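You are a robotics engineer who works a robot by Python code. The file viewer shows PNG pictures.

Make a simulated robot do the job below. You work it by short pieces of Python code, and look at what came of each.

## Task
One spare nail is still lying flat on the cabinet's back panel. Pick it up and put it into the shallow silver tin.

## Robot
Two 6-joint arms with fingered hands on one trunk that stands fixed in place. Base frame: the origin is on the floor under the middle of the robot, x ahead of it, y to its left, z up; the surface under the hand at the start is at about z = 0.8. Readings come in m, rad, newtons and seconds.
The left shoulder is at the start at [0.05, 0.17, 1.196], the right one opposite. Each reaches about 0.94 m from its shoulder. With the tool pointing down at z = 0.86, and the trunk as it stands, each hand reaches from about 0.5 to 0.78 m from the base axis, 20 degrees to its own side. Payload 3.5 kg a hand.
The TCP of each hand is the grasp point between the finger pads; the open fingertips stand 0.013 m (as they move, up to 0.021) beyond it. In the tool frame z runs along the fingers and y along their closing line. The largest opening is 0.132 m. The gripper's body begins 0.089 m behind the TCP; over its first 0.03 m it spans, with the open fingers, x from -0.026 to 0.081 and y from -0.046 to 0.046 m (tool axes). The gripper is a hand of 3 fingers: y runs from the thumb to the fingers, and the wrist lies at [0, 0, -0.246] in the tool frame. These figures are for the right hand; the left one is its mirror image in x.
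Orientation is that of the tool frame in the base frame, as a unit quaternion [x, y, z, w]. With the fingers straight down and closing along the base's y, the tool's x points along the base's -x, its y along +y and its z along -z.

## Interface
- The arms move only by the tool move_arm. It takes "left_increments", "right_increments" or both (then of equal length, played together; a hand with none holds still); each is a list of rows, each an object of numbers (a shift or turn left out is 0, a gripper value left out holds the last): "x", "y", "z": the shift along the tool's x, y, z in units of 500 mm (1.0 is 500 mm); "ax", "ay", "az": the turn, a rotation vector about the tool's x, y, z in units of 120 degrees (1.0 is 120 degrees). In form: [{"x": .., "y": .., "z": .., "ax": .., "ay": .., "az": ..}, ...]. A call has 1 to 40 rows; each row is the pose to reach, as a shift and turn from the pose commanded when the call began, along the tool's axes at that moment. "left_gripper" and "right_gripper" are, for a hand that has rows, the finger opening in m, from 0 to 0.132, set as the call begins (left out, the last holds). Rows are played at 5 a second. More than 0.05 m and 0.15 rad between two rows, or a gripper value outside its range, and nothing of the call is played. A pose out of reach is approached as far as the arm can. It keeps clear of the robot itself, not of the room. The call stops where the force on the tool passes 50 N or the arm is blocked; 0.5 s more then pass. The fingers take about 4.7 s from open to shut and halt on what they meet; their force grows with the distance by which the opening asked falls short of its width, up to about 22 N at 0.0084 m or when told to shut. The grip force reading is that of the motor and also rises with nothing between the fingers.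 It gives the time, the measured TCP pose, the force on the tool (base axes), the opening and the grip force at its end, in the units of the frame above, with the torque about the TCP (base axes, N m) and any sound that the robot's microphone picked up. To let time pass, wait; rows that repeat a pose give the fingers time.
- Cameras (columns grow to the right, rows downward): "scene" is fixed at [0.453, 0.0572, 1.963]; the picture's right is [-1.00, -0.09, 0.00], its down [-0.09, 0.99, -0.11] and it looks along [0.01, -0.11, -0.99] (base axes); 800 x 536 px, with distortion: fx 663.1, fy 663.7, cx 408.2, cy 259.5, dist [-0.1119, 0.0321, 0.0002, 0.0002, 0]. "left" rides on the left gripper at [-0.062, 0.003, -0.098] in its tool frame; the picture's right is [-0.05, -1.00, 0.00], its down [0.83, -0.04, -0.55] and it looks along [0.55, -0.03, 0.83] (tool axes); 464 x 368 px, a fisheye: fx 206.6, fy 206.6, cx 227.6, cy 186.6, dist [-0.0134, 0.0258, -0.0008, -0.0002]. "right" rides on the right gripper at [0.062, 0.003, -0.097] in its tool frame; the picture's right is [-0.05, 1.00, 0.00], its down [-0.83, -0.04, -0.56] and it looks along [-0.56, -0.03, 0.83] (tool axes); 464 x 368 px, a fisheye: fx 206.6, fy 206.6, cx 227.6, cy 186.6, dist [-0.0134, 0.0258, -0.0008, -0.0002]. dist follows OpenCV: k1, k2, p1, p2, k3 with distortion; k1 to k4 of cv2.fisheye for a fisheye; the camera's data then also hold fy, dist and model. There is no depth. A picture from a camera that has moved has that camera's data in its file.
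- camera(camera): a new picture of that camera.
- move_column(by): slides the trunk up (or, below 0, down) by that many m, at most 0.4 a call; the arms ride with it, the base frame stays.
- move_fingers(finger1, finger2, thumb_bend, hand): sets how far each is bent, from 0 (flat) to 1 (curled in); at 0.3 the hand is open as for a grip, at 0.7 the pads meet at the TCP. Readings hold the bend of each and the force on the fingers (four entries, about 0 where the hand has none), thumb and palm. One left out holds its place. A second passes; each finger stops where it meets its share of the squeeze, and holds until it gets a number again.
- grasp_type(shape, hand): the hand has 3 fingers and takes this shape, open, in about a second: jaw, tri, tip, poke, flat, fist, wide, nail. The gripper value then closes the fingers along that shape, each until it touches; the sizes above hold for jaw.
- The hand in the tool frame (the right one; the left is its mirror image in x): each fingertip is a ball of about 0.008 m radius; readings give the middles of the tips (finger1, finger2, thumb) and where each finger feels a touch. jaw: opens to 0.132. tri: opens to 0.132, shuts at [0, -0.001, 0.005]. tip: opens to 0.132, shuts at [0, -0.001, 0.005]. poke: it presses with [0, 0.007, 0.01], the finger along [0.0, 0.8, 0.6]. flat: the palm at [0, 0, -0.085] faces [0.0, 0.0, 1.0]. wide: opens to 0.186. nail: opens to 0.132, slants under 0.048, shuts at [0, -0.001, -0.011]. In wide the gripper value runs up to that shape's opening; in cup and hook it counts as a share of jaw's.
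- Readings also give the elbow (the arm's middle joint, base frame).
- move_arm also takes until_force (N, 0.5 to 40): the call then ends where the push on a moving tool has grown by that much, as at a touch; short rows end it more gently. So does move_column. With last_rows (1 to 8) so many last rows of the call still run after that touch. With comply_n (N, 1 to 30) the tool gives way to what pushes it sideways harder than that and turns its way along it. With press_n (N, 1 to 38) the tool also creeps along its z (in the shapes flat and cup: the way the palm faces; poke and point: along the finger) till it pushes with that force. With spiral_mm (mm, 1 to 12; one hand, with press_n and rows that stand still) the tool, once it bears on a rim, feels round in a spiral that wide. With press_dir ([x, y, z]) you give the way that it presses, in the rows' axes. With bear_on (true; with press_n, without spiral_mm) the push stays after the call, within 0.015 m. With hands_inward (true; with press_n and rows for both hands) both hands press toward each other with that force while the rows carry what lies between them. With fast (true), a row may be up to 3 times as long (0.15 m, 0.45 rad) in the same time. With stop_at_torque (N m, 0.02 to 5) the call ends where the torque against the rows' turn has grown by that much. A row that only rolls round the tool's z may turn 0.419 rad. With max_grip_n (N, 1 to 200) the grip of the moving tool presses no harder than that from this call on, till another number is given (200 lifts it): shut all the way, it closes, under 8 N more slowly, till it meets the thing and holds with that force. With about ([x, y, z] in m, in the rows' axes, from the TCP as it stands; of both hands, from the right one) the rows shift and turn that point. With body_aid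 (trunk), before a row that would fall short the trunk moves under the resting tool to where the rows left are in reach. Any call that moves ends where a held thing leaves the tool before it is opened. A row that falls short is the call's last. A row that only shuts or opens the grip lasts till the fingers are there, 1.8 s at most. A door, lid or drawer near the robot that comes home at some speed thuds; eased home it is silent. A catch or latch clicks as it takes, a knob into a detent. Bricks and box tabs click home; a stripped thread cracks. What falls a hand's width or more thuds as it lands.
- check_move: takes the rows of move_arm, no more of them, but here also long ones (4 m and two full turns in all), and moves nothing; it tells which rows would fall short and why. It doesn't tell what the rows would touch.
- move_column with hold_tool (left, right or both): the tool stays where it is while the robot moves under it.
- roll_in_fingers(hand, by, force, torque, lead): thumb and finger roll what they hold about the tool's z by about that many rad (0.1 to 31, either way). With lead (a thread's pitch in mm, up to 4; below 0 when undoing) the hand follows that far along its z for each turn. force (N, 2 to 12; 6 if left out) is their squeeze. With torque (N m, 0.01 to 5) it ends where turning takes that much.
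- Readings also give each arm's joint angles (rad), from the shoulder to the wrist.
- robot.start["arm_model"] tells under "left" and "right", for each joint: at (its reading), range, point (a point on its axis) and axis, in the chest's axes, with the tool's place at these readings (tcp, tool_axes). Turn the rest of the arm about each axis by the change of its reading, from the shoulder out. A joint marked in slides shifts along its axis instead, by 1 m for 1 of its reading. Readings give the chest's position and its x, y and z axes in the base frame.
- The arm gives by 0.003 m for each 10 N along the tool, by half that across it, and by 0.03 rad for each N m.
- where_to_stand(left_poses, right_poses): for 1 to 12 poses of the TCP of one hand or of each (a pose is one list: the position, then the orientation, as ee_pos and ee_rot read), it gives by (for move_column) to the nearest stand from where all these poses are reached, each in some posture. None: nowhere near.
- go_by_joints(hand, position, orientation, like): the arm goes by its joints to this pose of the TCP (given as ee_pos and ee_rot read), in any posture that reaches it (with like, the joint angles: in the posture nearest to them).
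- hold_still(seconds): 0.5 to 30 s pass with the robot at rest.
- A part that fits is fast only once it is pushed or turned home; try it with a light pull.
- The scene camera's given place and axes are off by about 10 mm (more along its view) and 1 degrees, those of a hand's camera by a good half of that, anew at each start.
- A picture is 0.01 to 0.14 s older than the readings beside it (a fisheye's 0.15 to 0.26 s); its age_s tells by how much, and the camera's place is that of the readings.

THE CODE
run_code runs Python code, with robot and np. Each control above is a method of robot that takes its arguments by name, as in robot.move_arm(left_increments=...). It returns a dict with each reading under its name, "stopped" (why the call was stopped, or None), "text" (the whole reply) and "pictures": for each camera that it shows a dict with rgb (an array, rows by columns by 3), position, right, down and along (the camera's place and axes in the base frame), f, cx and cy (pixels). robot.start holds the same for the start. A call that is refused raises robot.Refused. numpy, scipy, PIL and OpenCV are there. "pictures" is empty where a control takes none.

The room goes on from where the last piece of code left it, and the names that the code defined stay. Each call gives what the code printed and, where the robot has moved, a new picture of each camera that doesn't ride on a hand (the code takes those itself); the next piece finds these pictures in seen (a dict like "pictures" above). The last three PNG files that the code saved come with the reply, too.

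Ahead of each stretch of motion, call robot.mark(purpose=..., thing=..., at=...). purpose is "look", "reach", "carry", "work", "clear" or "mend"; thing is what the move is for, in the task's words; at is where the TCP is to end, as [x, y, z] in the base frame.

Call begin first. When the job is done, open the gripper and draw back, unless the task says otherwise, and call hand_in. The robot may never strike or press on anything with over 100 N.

Request:
begin()

```text
The code runs in /workdir/runs/start0.
t: 0.0
left_ee_pos: [0.6839, 0.1702, 1.0982]
left_ee_rot: [0.001, 1.0, 0.0, -0.001]
left_ft_force: [0.0, -0.1, 0.6]
left_ft_torque: [0.02, 0.02, 0.01]
left_opening: 0.1316
left_grip_force: 0.1
left_shape: jaw
left_bend: [0.3, 0.3, 0.3]
left_finger forces: [0.0, 0.1, 0.0, 0.1, 0.0, 0.1]
left_fingertips: [[-0.0125, 0.0738, 0.0062], [0.0123, 0.0739, 0.0054], [0.0002, -0.0748, 0.0045]]
left_joint angles: [0.0, 1.805, 0.0, 0.23, 0.0, -1.805, 1.571]
left_elbow: [0.5865, 0.1702, 1.3246]
right_ee_pos: [0.6837, -0.1707, 1.0783]
right_ee_rot: [0.0, 1.0, 0.001, -0.001]
right_ft_force: [-0.2, 0.1, -0.3]
right_ft_torque: [-0.01, 0.0, -0.01]
right_opening: 0.132
right_grip_force: 0.0
right_shape: jaw
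right_bend: [0.3, 0.3, 0.3]
right_finger forces: [0.0, 0.1, 0.1, 0.0, 0.0, 0.0]
right_fingertips: [[0.0123, 0.0743, 0.0053], [-0.0127, 0.0739, 0.0047], [-0.0007, -0.075, 0.0036]]
right_joint angles: [0.0, 1.775, 0.0, 0.225, 0.0, -1.775, -1.571]
right_elbow: [0.5845, -0.1714, 1.3059]
trunk travel left (down, up): [-0.681, 0.029]
chest position: [0.0018, 0.0002, 1.1948]
chest axes: [[1.0, 0.0, -0.0012], [0.0, 1.0, 0.0], [0.0012, 0.0, 1.0]]
at 0 s; pictures: scene
```

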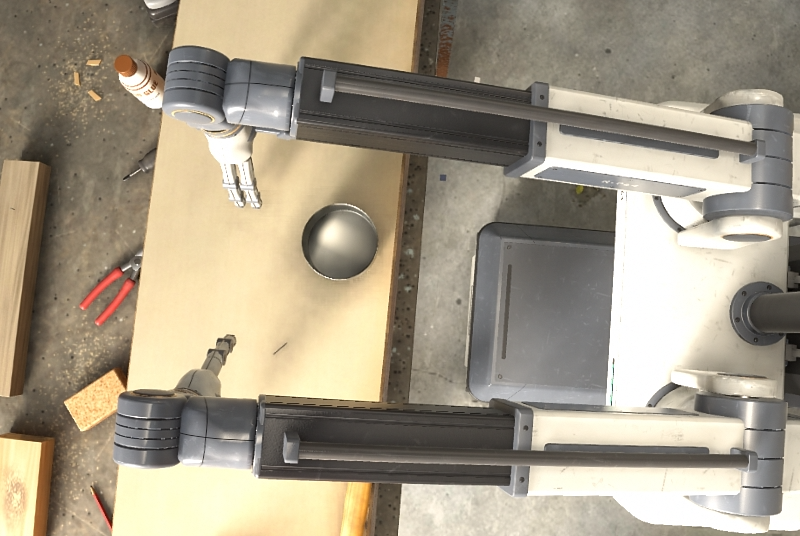

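```python
import cv2
from PIL import Image
print(robot.start.keys())
print(robot.start['arm_model'])
P={}
for c in ['scene','left','right']:
    r=robot.camera(camera=c)
    P[c]=r['pictures'][c]
    print(c,{k:v for k,v in P[c].items() if k!='rgb'})
def save(p,name,s=2,box=None):
    im=Image.fromarray(p['rgb'])
    if box: im=im.crop(box)
    im.resize((im.width*s,im.height*s),Image.BICUBIC).save(name)
save(P['scene'],'s.png',5,(200,180,420,400))
save(P['left'],'l.png');save(P['right'],'r.png')
```

```text
dict_keys(['stopped', 'text', 't', 'left_ee_pos', 'left_ee_rot', 'left_ft_force', 'left_ft_torque', 'left_opening', 'left_grip_force', 'left_shape', 'left_bend', 'left_finger forces', 'left_fingertips', 'left_joint angles', 'left_elbow', 'right_ee_pos', 'right_ee_rot', 'right_ft_force', 'right_ft_torque', 'right_opening', 'right_grip_force', 'right_shape', 'right_bend', 'right_finger forces', 'right_fingertips', 'right_joint angles', 'right_elbow', 'trunk travel left (down, up)', 'chest position', 'chest axes', 'pictures', 'arm_model'])
{'left': {'at': [0.0, 1.8045, 0.0, 0.22969, 0.0, -1.80415, 1.5708], 'range': [[-1.8675, 1.8675], [0.66323, 2.40855], [0.0, 0.0], [0.0, 0.27925], [-2.86234, 2.86234], [-2.00713, 2.00713], [-3.00197, 3.00197]], 'point': [[0.0487, 0.17, -0.1292], [0.0485, 0.17, 0.0008], [0.3403, 0.17, 0.0706], [0.5832, 0.17, 0.1288], [0.5832, 0.17, 0.1288], [0.6804, 0.17, 0.152], [0.6805, 0.17, 0.087]], 'axis': [[-0.0012, 0.0, 1.0], [0.0, -1.0, 0.0], [0.0, 0.0, 0.0], [0.9725, 0.0, 0.2327], [-0.9725, 0.0, -0.2327], [0.0, -1.0, 0.0], [-0.0015, 0.0, 1.0]], 'slides': [False, False, False, True, False, False, False], 'tcp': [0.6808, 0.17, -0.0943], 'tool_axes': [[-1.0, 0.0, -0.0015], [0.0, 1.0, 0.0], [0.0015, 0.0, -1.0]]}, 'right': {'at': [0.0, 1.77448, 0.0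, 0.22497, 0.0, -1.7743, -1.5708], 'range': [[-1.8675, 1.8675], [0.66323, 2.40855], [0.0, 0.0], [0.0, 0.27925], [-2.86234, 2.86234], [-2.00713, 2.00713], [-3.00197, 3.00197]], 'point': [[0.0487, -0.17, -0.1292], [0.0485, -0.17, 0.0008], [0.3423, -0.17, 0.0619], [0.5822, -0.17, 0.1117], [0.5822, -0.17, 0.1117], [0.6801, -0.17, 0.1321], [0.6802, -0.17, 0.0671]], 'axis': [[0.0012, 0.0, -1.0], [0.0, -1.0, 0.0], [0.0, 0.0, 0.0], [0.9791, 0.0, 0.2035], [0.9791, 0.0, 0.2035], [-0.0001, -1.0, 0.0001], [0.0014, -0.0001, -1.0]], 'slides': [False, False, False, True, False, False, False], 'tcp': [0.6804, -0.17, -0.1143], 'tool_axes': [[-1.0, 0.0001, -0.0014], [0.0001, 1.0, -0.0001], [0.0014, -0.0001, -1.0]]}}
scene {'position': array([0.453 , 0.0572, 1.963 ]), 'right': array([-0.9963, -0.0859,  0.    ]), 'down': array([-0.0854,  0.9899, -0.1135]), 'along': array([ 0.0098, -0.1131, -0.9935]), 'f': 663.1, 'cx': 408.2, 'cy': 259.5, 'fy': 663.7, 'dist': array([-0.1119,  0.0321,  0.0002,  0.0002,  0.    ]), 'model': 'radial', 'age_s': 0.042}
left {'position': array([0.7465, 0.1742, 1.1952]), 'right': array([ 0.0536, -0.9985, -0.001 ]), 'down': array([-0.829 , -0.045 ,  0.5573]), 'along': array([-0.5566, -0.0291, -0.8302]), 'f': 206.6, 'cx': 227.6, 'cy': 186.6, 'fy': 206.6, 'dist': array([-0.0134,  0.0258, -0.0008, -0.0002]), 'model': 'fisheye', 'age_s': 0.229}
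right {'position': array([ 0.6209, -0.1662,  1.1763]), 'right': array([5.330e-02, 9.985e-01, 5.000e-04]), 'down': array([ 0.8318, -0.0447,  0.5533]), 'along': array([ 0.5526, -0.029 , -0.833 ]), 'f': 206.6, 'cx': 227.6, 'cy': 186.6, 'fy': 206.6, 'dist': array([-0.0134,  0.0258, -0.0008, -0.0002]), 'model': 'fisheye', 'age_s': 0.219}
at 0 s; pictures: s.png, l.png, r.png
```

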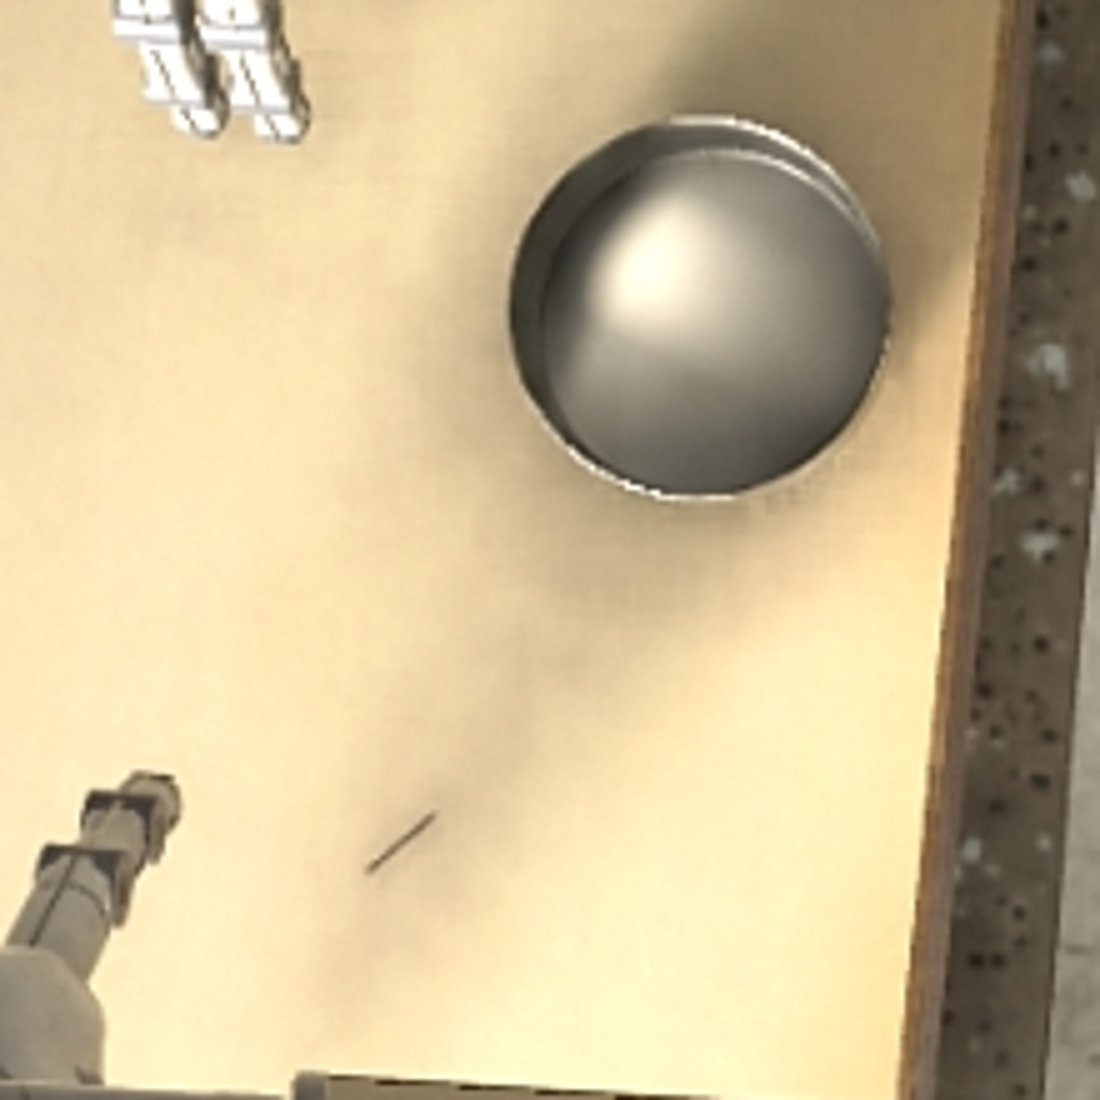

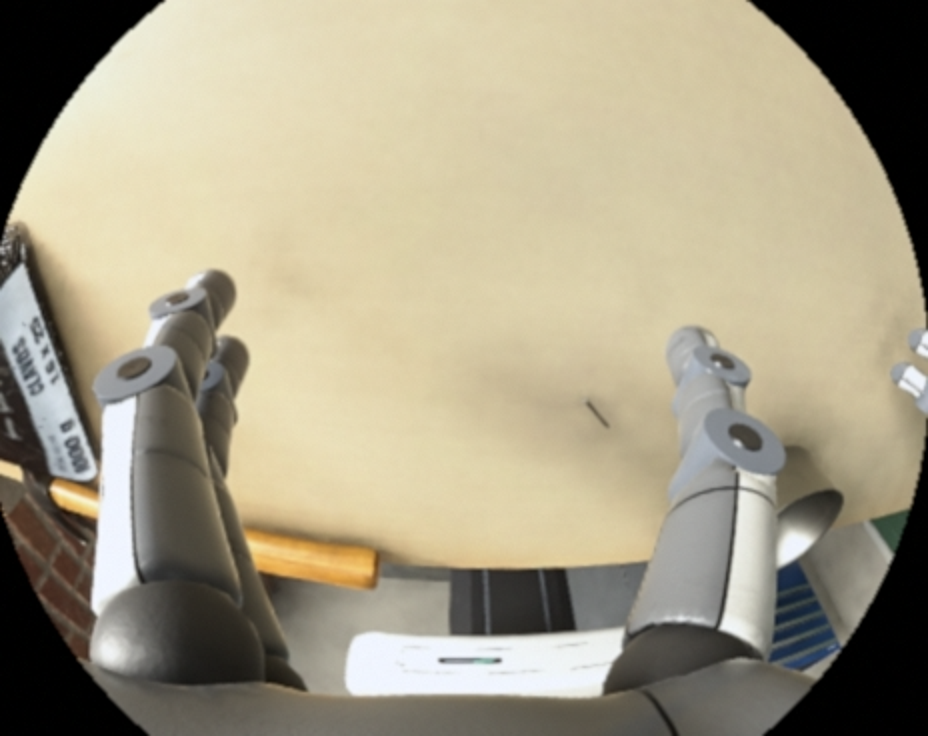

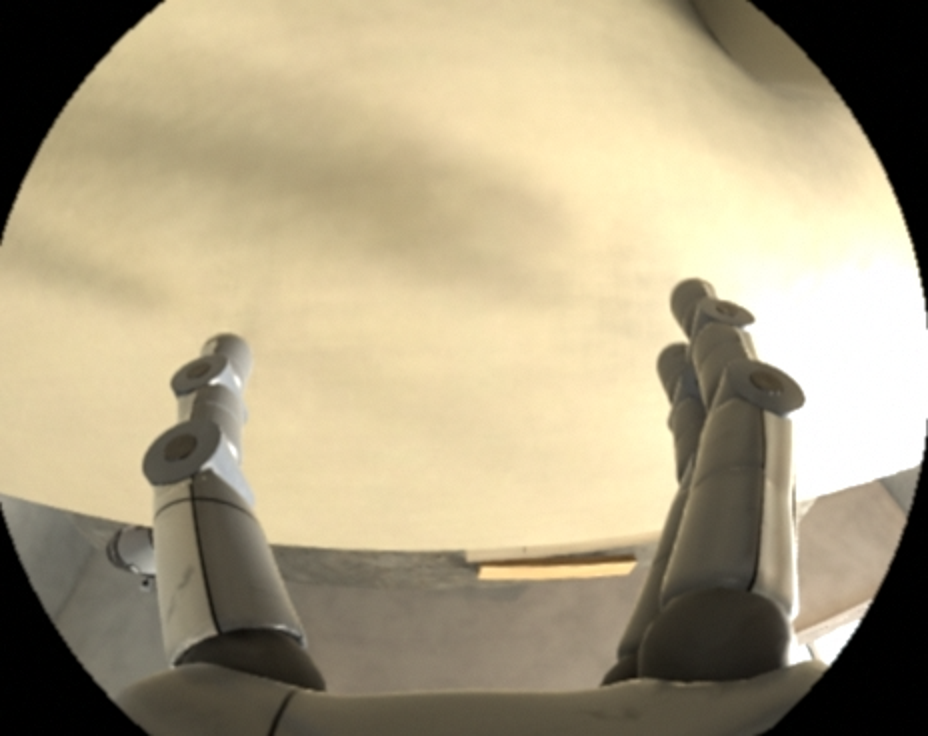

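```python
def ray(p,u,v):
    K=np.array([[p['f'],0,p['cx']],[0,p['fy'],p['cy']],[0,0,1]])
    pt=np.array([[[u,v]]],float)
    if p['model']=='fisheye': n=cv2.fisheye.undistortPoints(pt,K,np.array(p['dist'],float))[0,0]
    else: n=cv2.undistortPoints(pt,K,np.array(p['dist'],float))[0,0]
    d=n[0]*p['right']+n[1]*p['down']+p['along']
    return np.array(p['position']),d/np.linalg.norm(d)
def proj(p,X):
    K=np.array([[p['f'],0,p['cx']],[0,p['fy'],p['cy']],[0,0,1]])
    d=np.array(X)-p['position']; c=np.array([[[d@p['right'],d@p['down'],d@p['along']]]])
    if p['model']=='fisheye': return cv2.fisheye.projectPoints(c,np.zeros(3),np.zeros(3),K,np.array(p['dist'],float))[0][0,0]
    return cv2.projectPoints(c,np.zeros(3),np.zeros(3),K,np.array(p['dist'],float))[0][0,0]
def onz(p,u,v,z):
    o,d=ray(p,u,v); return o+d*(z-o[2])/d[2]
def tri(rs):
    A=np.zeros((3,3));b=np.zeros(3)
    for o,d in rs:
        M=np.eye(3)-np.outer(d,d);A+=M;b+=M@o
    X=np.linalg.solve(A,b)
    return X,[np.linalg.norm(np.cross(X-o,d)) for o,d in rs]
save(P['scene'],'s.png',20,(260,330,300,370))
save(P['left'],'l.png',20,(280,188,320,228))
for a,b in [((273.3,354.2),(293.3,200.5)),((286.7,342.2),(303.7,213))]:
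    print(tri([ray(P['scene'],*a),ray(P['left'],*b)]))
# check scene camera using fingertips
from scipy.spatial.transform import Rotation as R
s=robot.start
for h in ['left','right']:
    for t in s[h+'_fingertips']:
        X=np.array(s[h+'_ee_pos'])+R.from_quat(s[h+'_ee_rot']).apply(t)
        print(h,X,proj(P['scene'],X),proj(P['left'],X)*2,proj(P['right'],X)*2)
```

```text
(array([0.63471918, 0.10257279, 1.04506096]), [np.float64(0.003305241743619263), np.float64(0.0033052417436193527)])
(array([0.61773374, 0.0851542 , 1.04292657]), [np.float64(0.004077537074305387), np.float64(0.004077537074305379)])
left [0.69653515 0.24397486 1.09197486] [209.69035323 461.52280532] [219.69115864 310.45952218] [1034.28549169  370.28937635]
left [0.67173705 0.24412446 1.09282446] [228.12947771 463.76699271] [234.78617626 378.51567584] [1051.11649102  341.05821044]
left [0.6835414  0.09540056 1.09370056] [230.70969716 348.57784067] [684.1692837  370.68894228] [977.74746103 362.74789398]
right [ 0.67138957 -0.09638957  1.07317322] [259.17243021 208.64274608] [897.85966579 383.90169056] [690.64659979 314.02254943]
right [ 0.69639072 -0.09679072  1.07372242] [241.23998276 206.815179  ] [918.01296877 349.08667075] [673.65911197 381.94823593]
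right [ 0.68439265 -0.24569265  1.07454861] [262.40353402 103.41211572] [981.82670007 377.17848075] [225.51769584 373.40378086]
at 0 s; pictures: s.png, l.png
```

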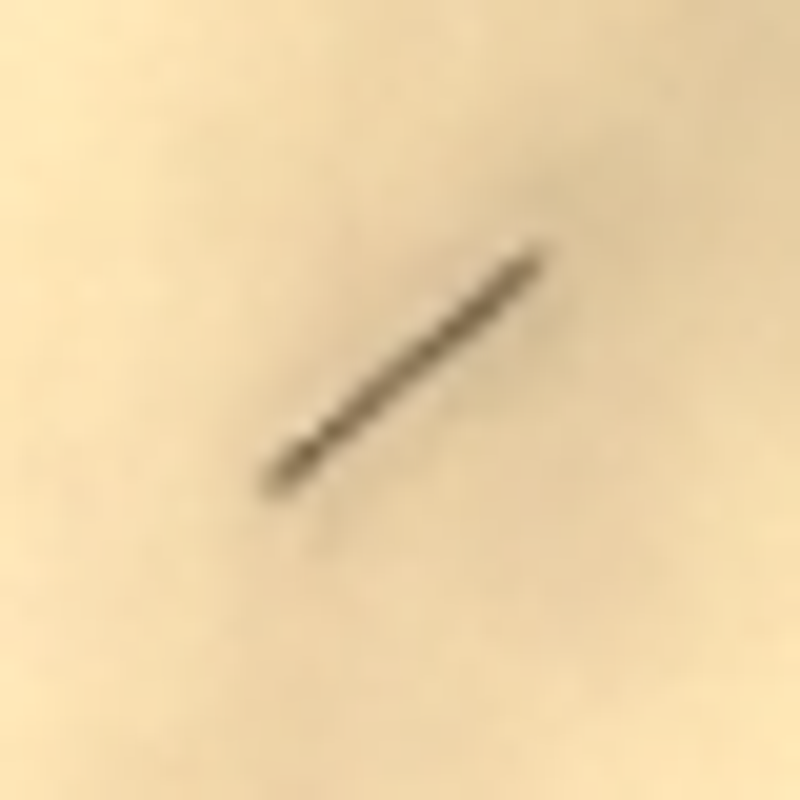

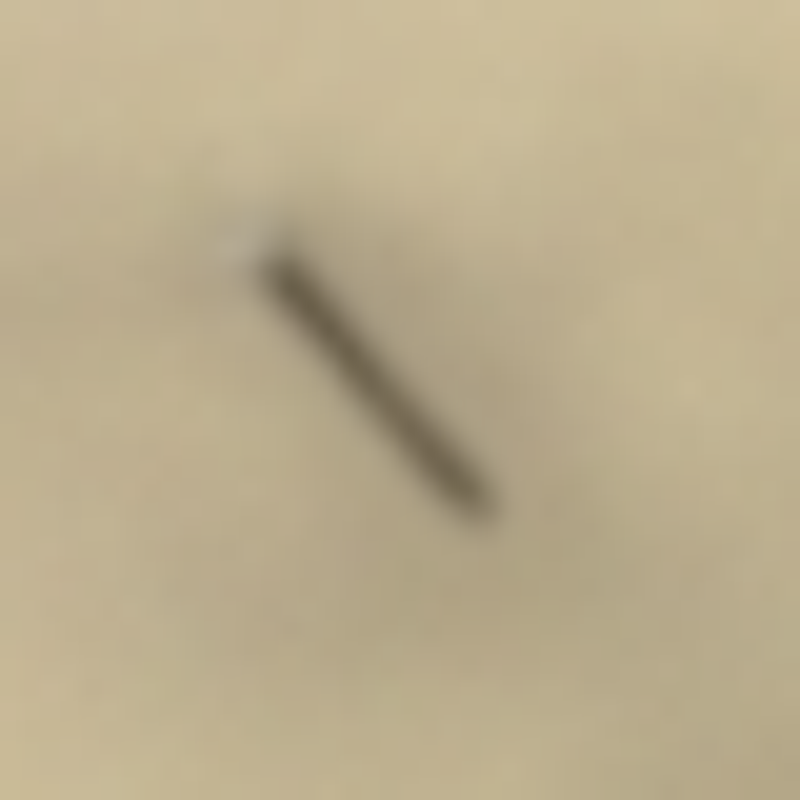

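```python
def shot(c,n=4):
    ps=[robot.camera(camera=c)['pictures'][c] for _ in range(n)]
    p=dict(ps[-1]); p['rgb']=np.mean([q['rgb'].astype(float) for q in ps],0).round().astype(np.uint8); return p
L0=shot('left');S0=shot('scene');R0=shot('right')
def tips(r,h):
    return [np.array(r[h+'_ee_pos'])+R.from_quat(r[h+'_ee_rot']).apply(t) for t in r[h+'_fingertips']]
def overlay(p,name,s,box,balls=(),pts=(),rad=0.008):
    im=Image.fromarray(p['rgb']).crop(box); a=np.array(im.resize((im.width*s,im.height*s),Image.BICUBIC))
    f=lambda X:tuple(int(round(v)) for v in (proj(p,X)-np.array(box[:2])+0.5)*s-0.5)
    for X in balls:
        d=X-p['position'];d/=np.linalg.norm(d);e1=np.cross(d,[0.3,0.5,0.1]);e1/=np.linalg.norm(e1);e2=np.cross(d,e1)
        for t in np.linspace(0,2*np.pi,40): cv2.circle(a,f(X+rad*(np.cos(t)*e1+np.sin(t)*e2)),1,(255,0,0),-1)
    for X in pts: cv2.drawMarker(a,f(X),(0,0,255),cv2.MARKER_CROSS,10,1)
    Image.fromarray(a).save(name)
B=tips(s,'left')+tips(s,'right')
overlay(L0,'l.png',3,(60,100,464,300),B)
overlay(S0,'s.png',5,(200,180,400,380),B)
overlay(R0,'r.png',3,(60,0,464,300),B)
for z in (1.04,1.07):
    print(z,[onz(S0,u,v,z).round(4) for u,v in [(301.5,241),(377.5,241),(340,202.5),(340,279.5),(339.5,241)]])
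```

```text
1.04 [array([ 0.6142, -0.0611,  1.04  ]), array([ 0.5074, -0.0702,  1.04  ]), array([ 0.5654, -0.1205,  1.04  ]), array([ 0.5547, -0.0117,  1.04  ]), array([ 0.5607, -0.0657,  1.04  ])]
1.07 [array([ 0.609 , -0.0572,  1.07  ]), array([ 0.5056, -0.0661,  1.07  ]), array([ 0.5618, -0.1148,  1.07  ]), array([ 0.5514, -0.0094,  1.07  ]), array([ 0.5572, -0.0617,  1.07  ])]
at 0 s; pictures: l.png, s.png, r.png
```

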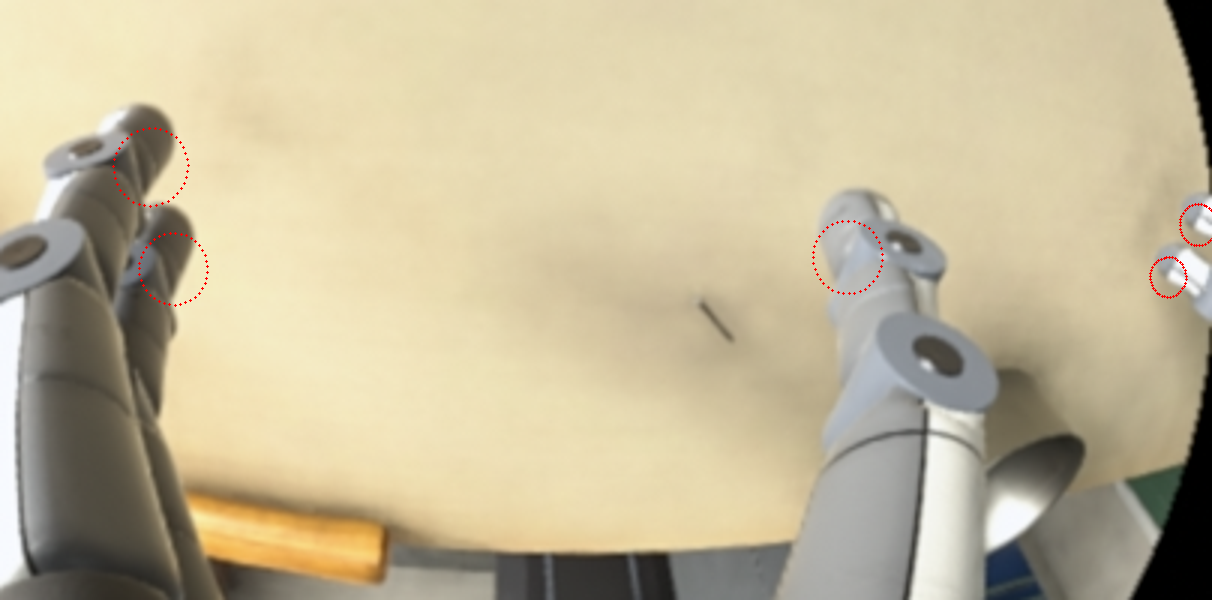

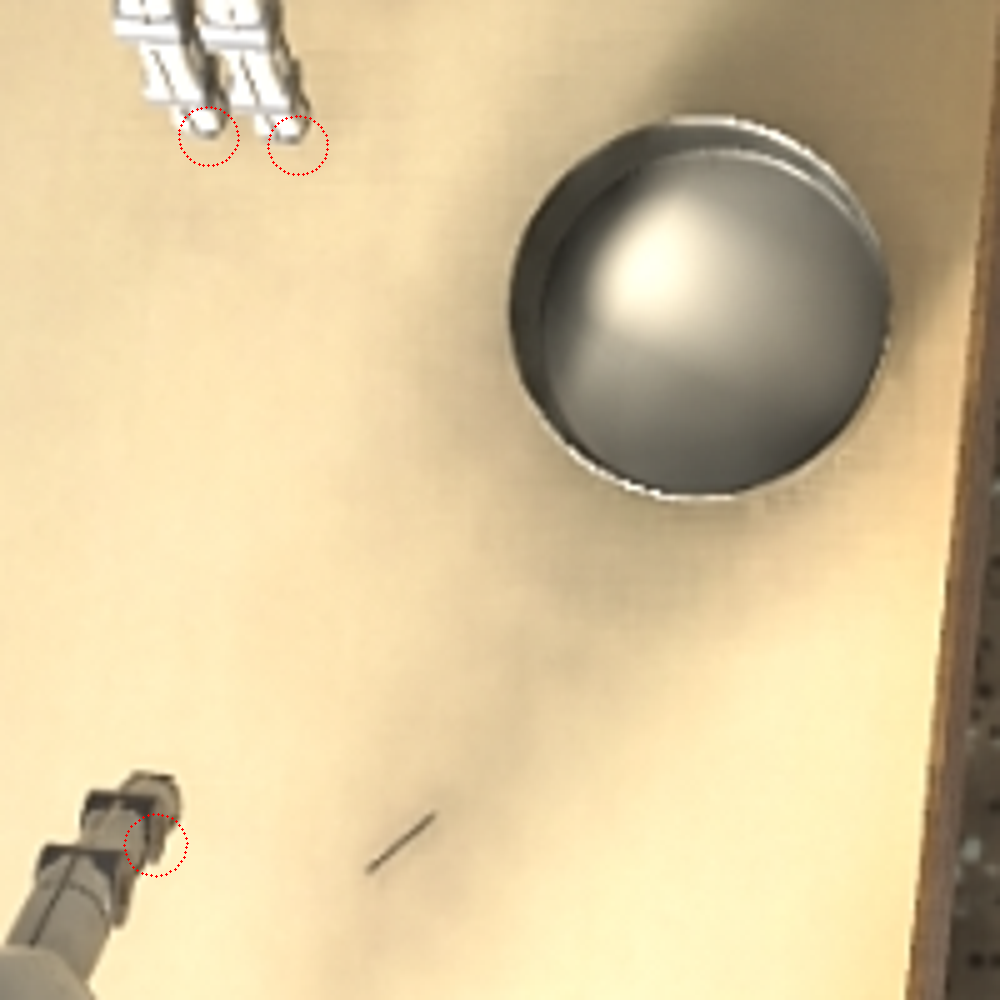

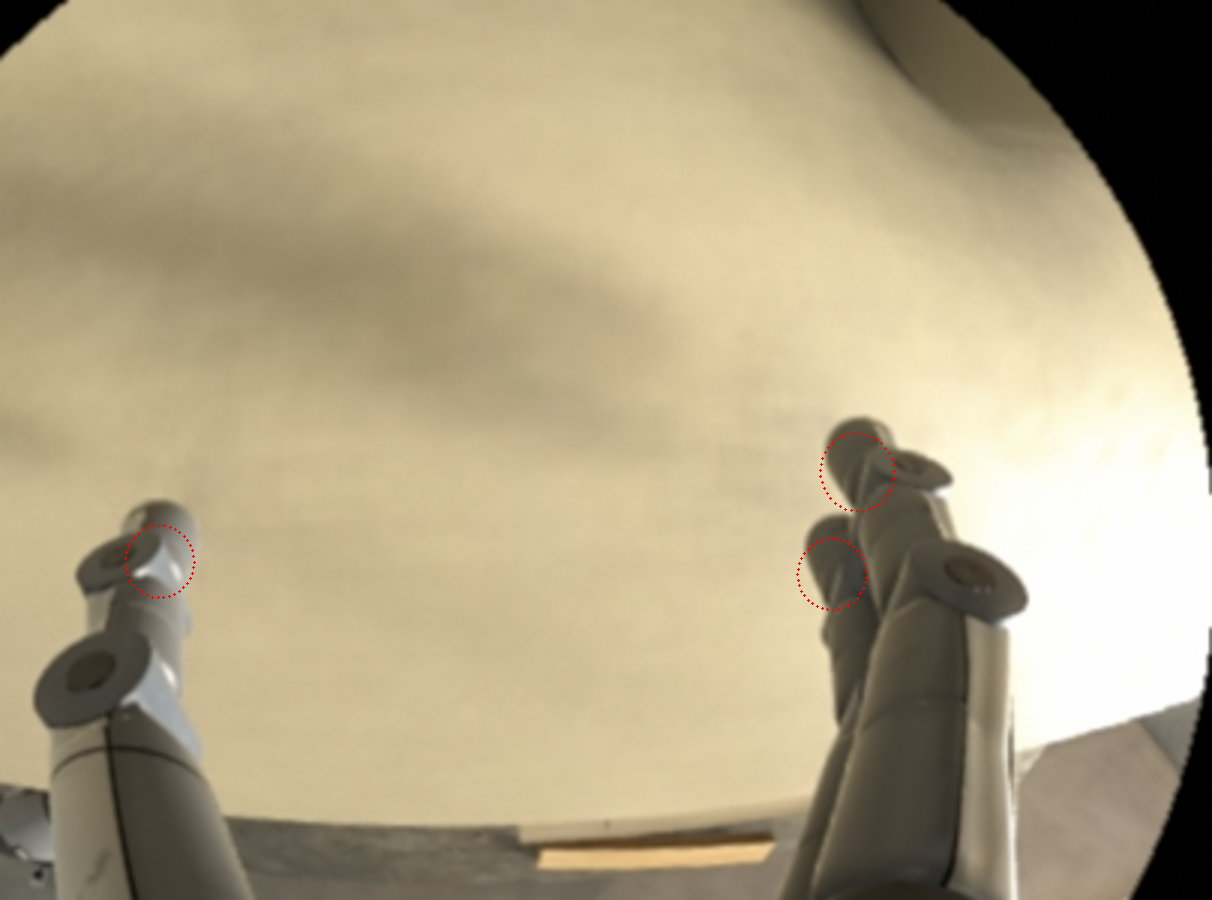

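```python
from scipy.spatial.transform import Slerp
def Rdown(deg): return R.from_euler('z',deg,degrees=True)*R.from_quat([0,1,0,0])
cmd={'p':np.array(s['left_ee_pos']),'R':R.from_quat(s['left_ee_rot'])}
def row(p,Rr):
    d=cmd['R'].inv().apply(np.array(p)-cmd['p'])/0.5
    a=(cmd['R'].inv()*Rr).as_rotvec()/np.radians(120)
    return dict(zip(['x','y','z','ax','ay','az'],map(float,list(d)+list(a))))
def line(p,Rr,n,smooth=True):
    sl=Slerp([0,1],R.concatenate([cmd['R'],Rr])); out=[]
    for t in np.arange(1,n+1)/n:
        u=t*t*(3-2*t) if smooth else t
        out.append(row(cmd['p']+(np.array(p)-cmd['p'])*u,sl(min(u,1))))
    return out
print(robot.check_move(left_increments=[row([0.624,0.10,1.085],Rdown(45)),row([0.624,0.10,1.04],Rdown(45)),row([0.624,0.10,1.11],Rdown(45)),row([0.555,-0.05,1.11],Rdown(45)),row([0.555,-0.05,1.055],Rdown(45))])['text'])
print(robot.check_move(left_increments=[row([0.624,0.10,1.11],Rdown(45)),row([0.555,-0.05,1.11],Rdown(25)),row([0.555,-0.05,1.055],Rdown(25))])['text'])
```

```text
every row is in reach
left fingertips at the last pose, as now bent (base frame): [[0.51, 0.01, 1.052], [0.493, -0.007, 1.052], [0.607, -0.103, 1.053]]
every row is in reach
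left fingertips at the last pose, as now bent (base frame): [[0.533, 0.022, 1.052], [0.512, 0.011, 1.052], [0.586, -0.118, 1.053]]
at 0 s; pictures: scene
```

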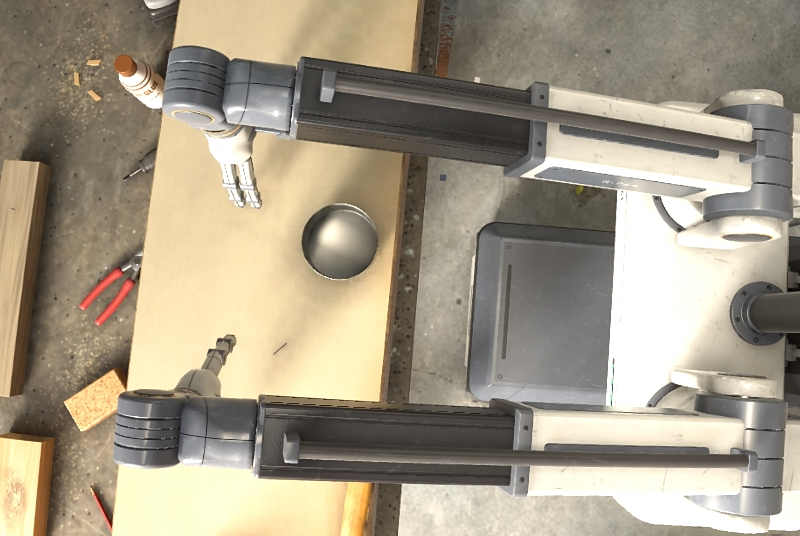

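```python
def show(r):
    print('stopped:',r['stopped'])
    print('\n'.join(l for l in r['text'].split('\n') if not l.startswith(('right_','chest','trunk'))))
def go(p,Rr,n,smooth=True,**kw):
    r=robot.move_arm(left_increments=line(p,Rr,n,smooth),**kw)
    cmd['p']=np.array(p,float);cmd['R']=Rr
    return r
tgt=[0.624,0.100,1.082]
robot.mark(purpose='reach',thing='spare nail',at=tgt)
r=robot.grasp_type(shape='nail',hand='left');show(r)
r1=go(tgt,Rdown(45),16,left_gripper=0.013);show(r1)
L1=shot('left');S1=shot('scene')
overlay(L1,'l.png',3,(0,0,464,368),tips(r1,'left'),[np.array([0.624,0.100,1.044])])
```

```text
stopped: None
t: 0.9
left_ee_pos: [0.684, 0.1701, 1.0977]
left_ee_rot: [0.001, 1.0, 0.0, -0.001]
left_ft_force: [-0.9, -0.3, 0.3]
left_ft_torque: [0.0, -0.03, -0.01]
left_opening: 0.1316
left_grip_force: 0.0
left_shape: nail
left_bend: [0.3, 0.3, 0.3]
left_finger forces: [0.2, 0.1, 0.0, 0.0, 0.1, 0.1]
left_fingertips: [[-0.0125, 0.0738, 0.0062], [0.0123, 0.0739, 0.0054], [0.0002, -0.0748, 0.0045]]
left_joint angles: [0.0, 1.803, 0.0, 0.23, 0.0, -1.805, 1.571]
left_elbow: [0.5845, 0.1685, 1.3239]
stopped: None
t: 5.0
left_ee_pos: [0.623, 0.101, 1.0843]
left_ee_rot: [-0.382, 0.924, -0.001, -0.001]
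left_ft_force: [0.0, 0.6, -0.8]
left_ft_torque: [0.01, -0.02, 0.0]
left_opening: 0.0123
left_grip_force: 0.1
left_shape: nail
left_bend: [0.72, 0.72, 0.56]
left_finger forces: [0.0, 0.0, 0.0, 0.1, 0.0, 0.0]
left_fingertips: [[-0.0111, 0.0143, -0.012], [0.0125, 0.0143, -0.0115], [0.0001, -0.016, -0.0109]]
left_joint angles: [-0.12, 1.803, 0.0, 0.173, 0.0, -1.803, 2.475]
left_elbow: [0.528, 0.1108, 1.3102]
left joints allow a turn about the tool's z of: [5.411, -0.524]
at 5 s; pictures: scene, l.png
```

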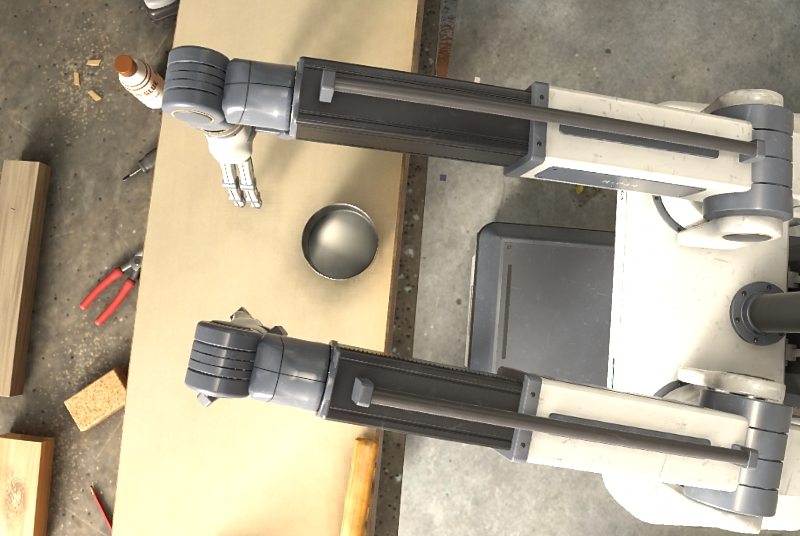

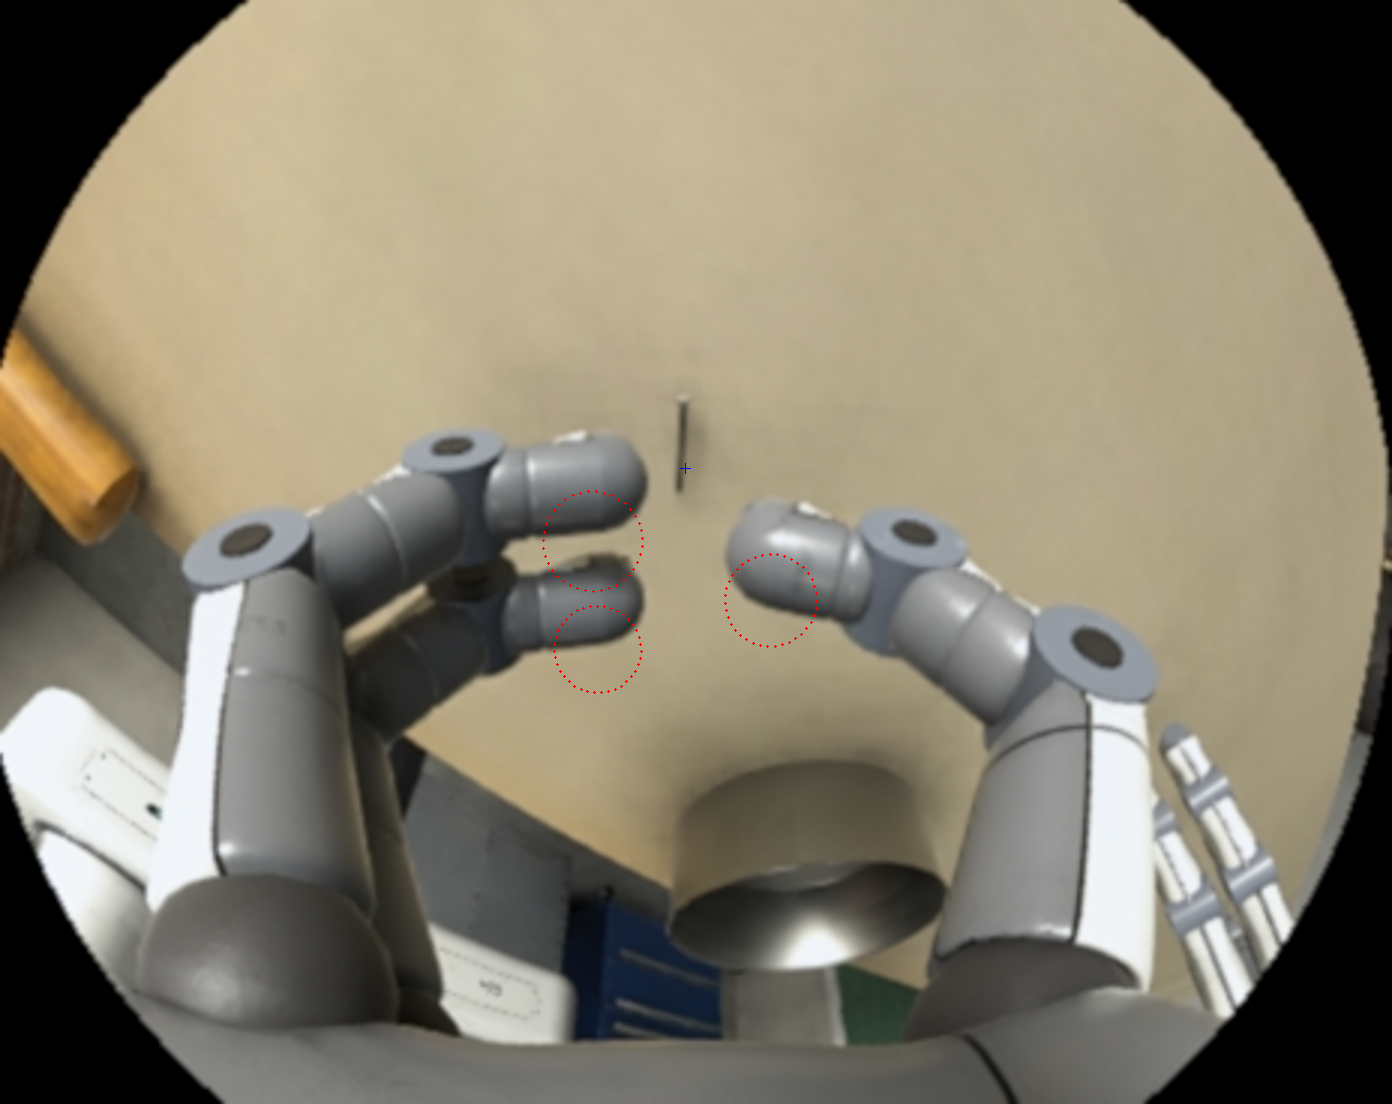

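```python
def grid(p,name,s,box,step=10):
    im=Image.fromarray(p['rgb']).crop(box); a=np.array(im.resize((im.width*s,im.height*s),Image.BICUBIC))
    for u in range(-(-box[0]//step)*step,box[2],step):
        x=int((u-box[0]+0.5)*s); cv2.putText(a,str(u),(x-12,12),0,0.4,(0,0,255),1)
        for v in range(-(-box[1]//step)*step,box[3],step):
            y=int((v-box[1]+0.5)*s); cv2.circle(a,(x,y),1,(0,0,255),-1); cv2.putText(a,str(v),(0,y+4),0,0.4,(0,0,255),1)
    Image.fromarray(a).save(name)
L1=shot('left',6)
rr=robot.camera(camera='left');print({k:v for k,v in rr.items() if k!='pictures'})
print({k:v for k,v in L1.items() if k!='rgb'})
grid(L1,'l.png',10,(160,120,300,230))
grid(L0,'l0.png',10,(70,120,140,200))
grid(L0,'l00.png',8,(320,150,464,220))
```

```text
{'stopped': None, 'text': 'taken', 'taken': ''}
{'position': array([0.6666, 0.1479, 1.18  ]), 'right': array([ 0.741 , -0.6715,  0.0015]), 'down': array([-0.5587, -0.6153,  0.5561]), 'along': array([-0.3725, -0.4128, -0.8312]), 'f': 206.6, 'cx': 227.6, 'cy': 186.6, 'fy': 206.6, 'dist': array([-0.0134,  0.0258, -0.0008, -0.0002]), 'model': 'fisheye', 'age_s': 0.217}
at 5 s; pictures: l.png, l0.png, l00.png
```

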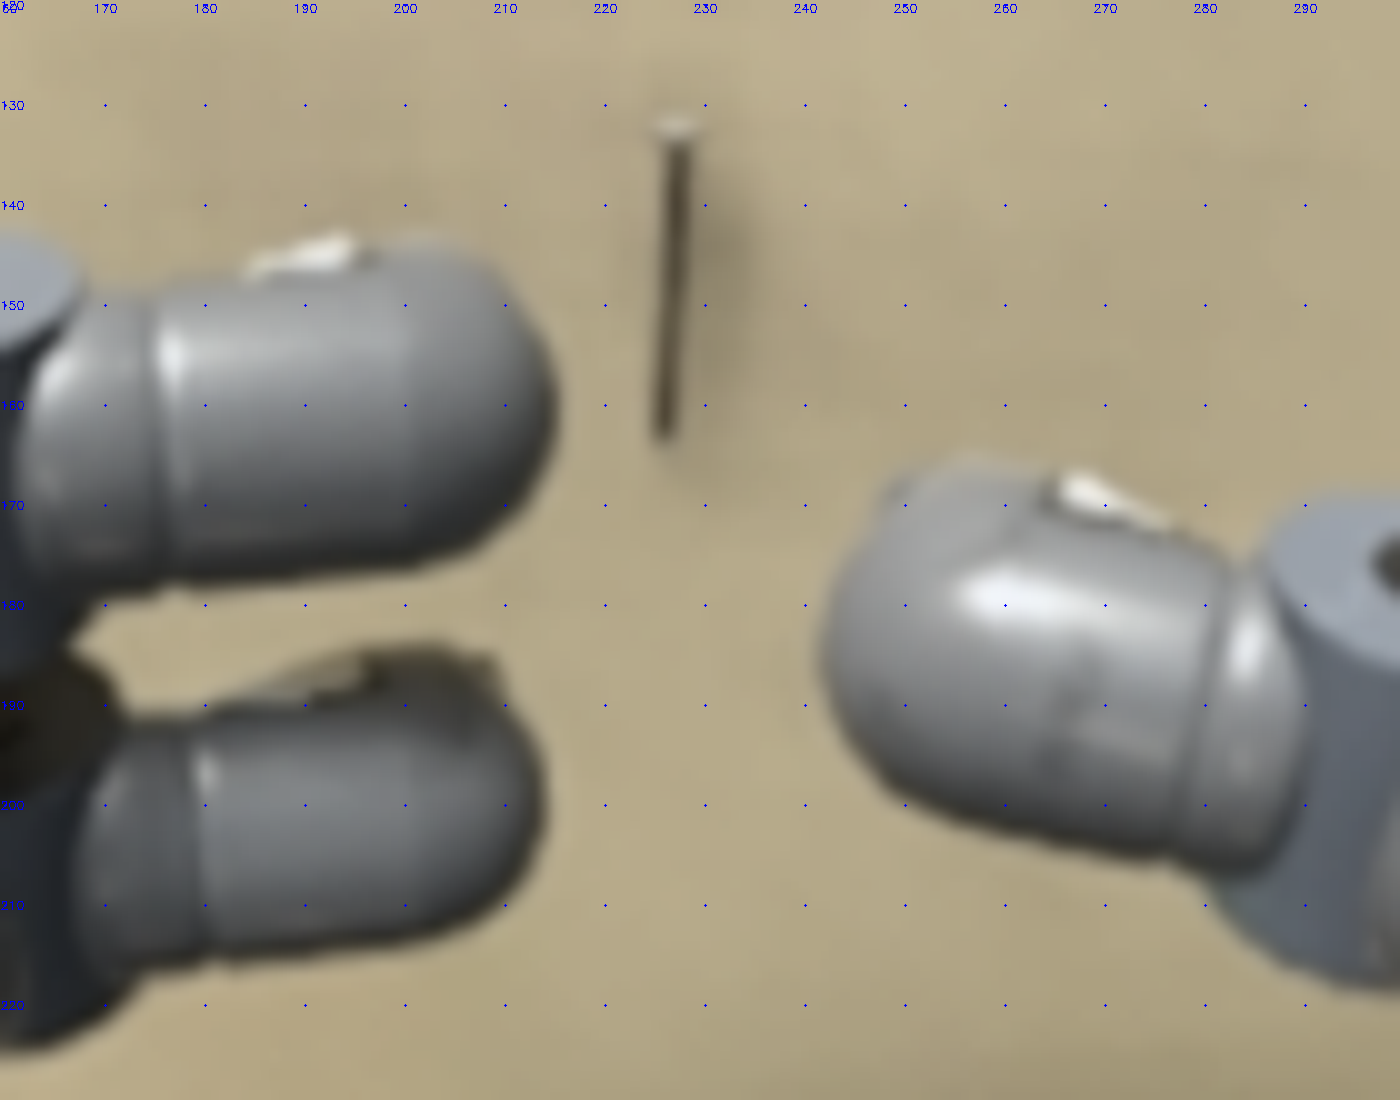

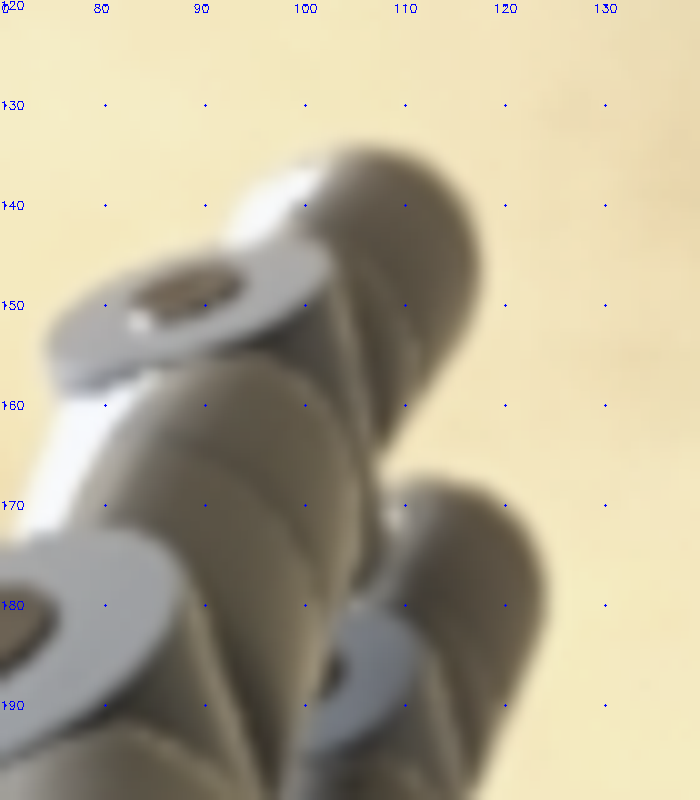

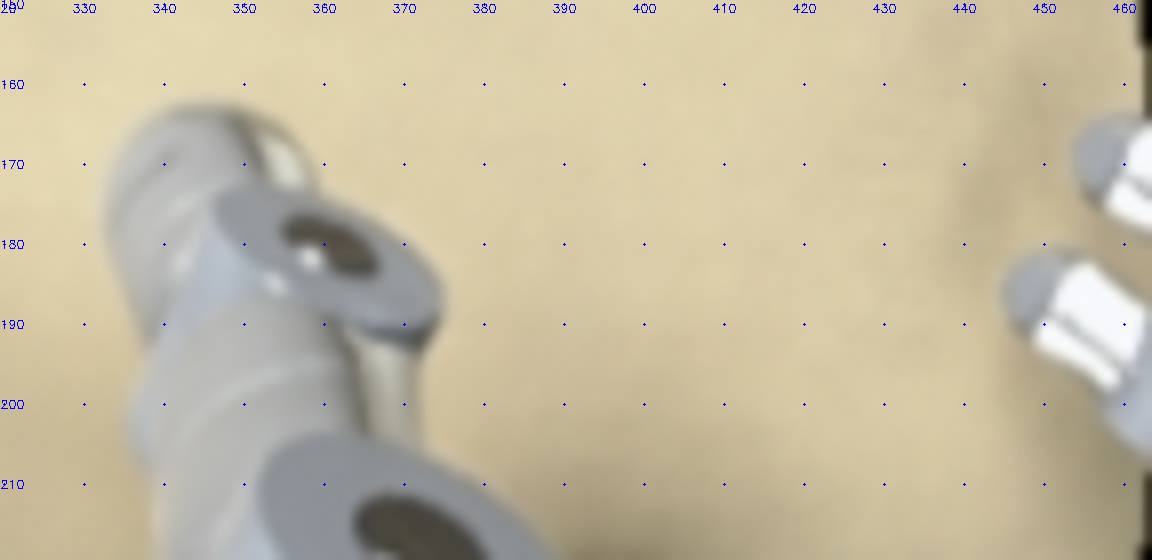

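```python
from scipy.optimize import least_squares
def corr(p,x):
    M=np.array([p['right'],p['down'],p['along']]).T
    q=dict(p); q['position']=p['position']+M@x[:3]
    M2=M@R.from_rotvec(x[3:6]).as_matrix(); q['right'],q['down'],q['along']=M2.T
    return q
obs=[(L0,X,uv,1.0) for X,uv in zip(tips(s,'left'),[(105.9,146.4),(113.4,178.2),(345.3,175.6)])]
obs+=[(L1,X,uv,1.2) for X,uv in zip(tips(r1,'left'),[(199.6,161.1),(200.5,200.2),(258.4,185.3)])]
obs+=[(L0,X,uv,1.0) for X,uv in zip(tips(s,'right'),[(450.3,186.6),(459.2,169.6)])]
print([proj(L1,X) for X in tips(r1,'right')])
obs+=[(L1,tips(r1,'right')[1],(392.3,246.5),1.0)]
sobs=[(S0,tips(s,'left')[2],(229.3,340.2)),(S0,tips(s,'right')[0],(255.8,202.6)),(S0,tips(s,'right')[1],(239.2,201.6))]
nobs=[(L0,(292.3,200.0),(303.9,213.2)),(L1,(227.3,132.6),(225.8,163.3))]
def res(x):
    o=[]
    for p,X,uv,sg in obs: o+=list((proj(corr(p,x[:6]),X)-uv)/sg)
    for p,X,uv in sobs: o+=list((proj(corr(p,x[6:12]),X)-uv)/1.0)
    A=x[12:15];B=x[15:18]
    for p,a,b in nobs: o+=list((proj(corr(p,x[:6]),A)-a)/0.7)+list((proj(corr(p,x[:6]),B)-b)/0.7)
    o+=list((proj(corr(S0,x[6:12]),A)-(272.7,354.2))/0.5)+list((proj(corr(S0,x[6:12]),B)-(286.6,342.2))/0.5)
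    o+=[(A[2]-B[2]-0.001)/0.0005]
    o+=list(x[:3]/0.005)+list(x[3:6]/0.01)+list(x[6:9]/0.01)+list(x[9:12]/0.017)
    return np.array(o)
x0=np.r_[np.zeros(12),0.634,0.108,1.044,0.617,0.09,1.043]
f=least_squares(res,x0,x_scale=0.01);x=f.x
np.set_printoptions(precision=4,suppress=True,linewidth=150)
print(x[:6],x[6:12]);print(x[12:15],x[15:18],np.linalg.norm(x[12:15]-x[15:18]));print(f.fun.round(1))
print(np.sqrt(np.diag(np.linalg.inv(f.jac.T@f.jac))))
d=x[12:15]-x[15:18];print((x[12:15]+x[15:18])/2,np.degrees(np.arctan2(d[1],d[0])))
```

```text
[array([372.03584975, 262.35479608]), array([389.98996579, 251.50687956]), array([391.78816511, 289.11421301])]
[-0.0018  0.0079  0.0043  0.0064  0.0102 -0.0003] [ 0.0038  0.0042 -0.0115 -0.0073  0.0021  0.0071]
[0.6317 0.1099 1.0526] [0.615  0.0929 1.0514] 0.023892740988366336
[ 1.6 -4.3  1.1  0.1  0.1 -1.3 -1.6  2.3 -1.4  2.9  0.7  0.3 -0.2 -0.3  0.7 -1.1  0.1  0.   0.1  0.5  0.6 -0.2 -0.5 -0.8 -0.6 -0.4 -0.6 -0.2  0.3
 -0.2  0.3  1.2  0.7 -0.5 -0.8  0.8  0.5 -0.4  1.6  0.9  0.6  1.  -0.   0.4  0.4 -1.1 -0.4  0.1  0.4]
[0.0006 0.0009 0.0006 0.0075 0.0035 0.0025 0.0082 0.0083 0.0047 0.0087 0.009  0.0062 0.0006 0.0005 0.0014 0.0007 0.0006 0.0014]
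[0.6233 0.1014 1.052 ] 45.685604697469024
at 5 s; pictures: none, as the robot has not moved
```

```python
def vtips(r,h,ang,a,b):
    out=[]
    for t,sg in zip(r[h+'_fingertips'],(1,1,-1)):
        al=np.array([0,-sg*np.sin(ang),np.cos(ang)]); back=np.array([0,sg*np.cos(ang),np.sin(ang)])
        t=np.array(t,float); t[0]=np.round(t[0]/0.012)*0.012
        out.append(np.array(r[h+'_ee_pos'])+R.from_quat(r[h+'_ee_rot']).apply(t+a*al+b*back))
    return out
def res2(x,ang=np.radians(60)):
    o=[];a,b=x[18:20]
    cL0=corr(L0,x[:6]);cL1=corr(L1,x[:6]);cS=corr(S0,x[6:12])
    for X,uv in zip(vtips(s,'left',0,a,b),[(105.9,146.4),(113.4,178.2),(345.3,175.6)]): o+=list(proj(cL0,X)-uv)
    for X,uv in zip(vtips(r1,'left',ang,a,b),[(199.6,161.1),(200.5,200.2),(258.4,185.3)]): o+=list(proj(cL1,X)-uv)
    for X,uv in zip(vtips(s,'right',0,a,b),[(450.3,186.6),(459.2,169.6)]): o+=list(proj(cL0,X)-uv)
    o+=list(proj(cL1,vtips(r1,'right',0,a,b)[1])-(392.3,246.5))
    for X,uv in zip([vtips(s,'left',0,a,b)[2]]+vtips(s,'right',0,a,b)[:2],[(229.3,340.2),(255.8,202.6),(239.2,201.6)]): o+=list(proj(cS,X)-uv)
    A=x[12:15];B=x[15:18]
    for p,aa,bb in nobs: o+=list((proj(corr(p,x[:6]),A)-aa)/0.7)+list((proj(corr(p,x[:6]),B)-bb)/0.7)
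    o+=list((proj(cS,A)-(272.7,354.2))/0.5)+list((proj(cS,B)-(286.6,342.2))/0.5)
    o+=[(A[2]-B[2]-0.001)/0.0005]
    o+=list(x[:3]/0.005)+list(x[3:6]/0.01)+list(x[6:9]/0.01)+list(x[9:12]/0.017)+[a/0.004,b/0.004]
    return np.array(o)
f=least_squares(res2,np.r_[x0,0,0],x_scale=0.01);x=f.x
print(x[:6],x[6:12],x[18:]);print(x[12:15],x[15:18],np.linalg.norm(x[12:15]-x[15:18]));print(f.fun.round(1))
print(np.sqrt(np.diag(np.linalg.inv(f.jac.T@f.jac))))
d=x[12:15]-x[15:18];print((x[12:15]+x[15:18])/2,np.degrees(np.arctan2(d[1],d[0])))
print(r1['right_ee_pos'],r1['right_fingertips'],r1['chest position'])
```

```text
[-0.0007  0.0067  0.0036  0.005   0.0001 -0.001 ] [ 0.0016  0.0014 -0.0036 -0.0121  0.0029  0.0083] [0.0015 0.0022]
[0.6321 0.1105 1.0514] [0.6153 0.0934 1.0502] 0.023973527184404524
[ 1.  -2.3  0.4 -0.   1.9 -0.8 -0.9  1.1 -0.6  1.6 -0.7 -0.4 -0.3 -0.3  0.3 -0.4 -0.4 -0.3  0.2 -1.3  0.1  0.2 -0.4 -0.5 -0.9 -0.5 -0.7 -0.2  0.5
  0.2  0.6  1.2  0.6 -0.2 -0.5  1.   0.4 -0.1  1.3  0.7  0.5  0.  -0.1  0.2  0.1 -0.4 -0.7  0.2  0.5  0.4  0.5]
[0.0006 0.0009 0.0008 0.0075 0.0043 0.0025 0.0082 0.0083 0.005  0.0088 0.009  0.0063 0.0006 0.0005 0.0015 0.0007 0.0006 0.0015 0.0004 0.0005]
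[0.6237 0.102  1.0508] 45.45163917347438
[0.6839, -0.1709, 1.0778] [[0.0123, 0.0743, 0.0053], [-0.0127, 0.0739, 0.0047], [-0.0007, -0.075, 0.0036]] [0.0017, 0.0001, 1.1948]
at 5 s; pictures: none, as the robot has not moved
```

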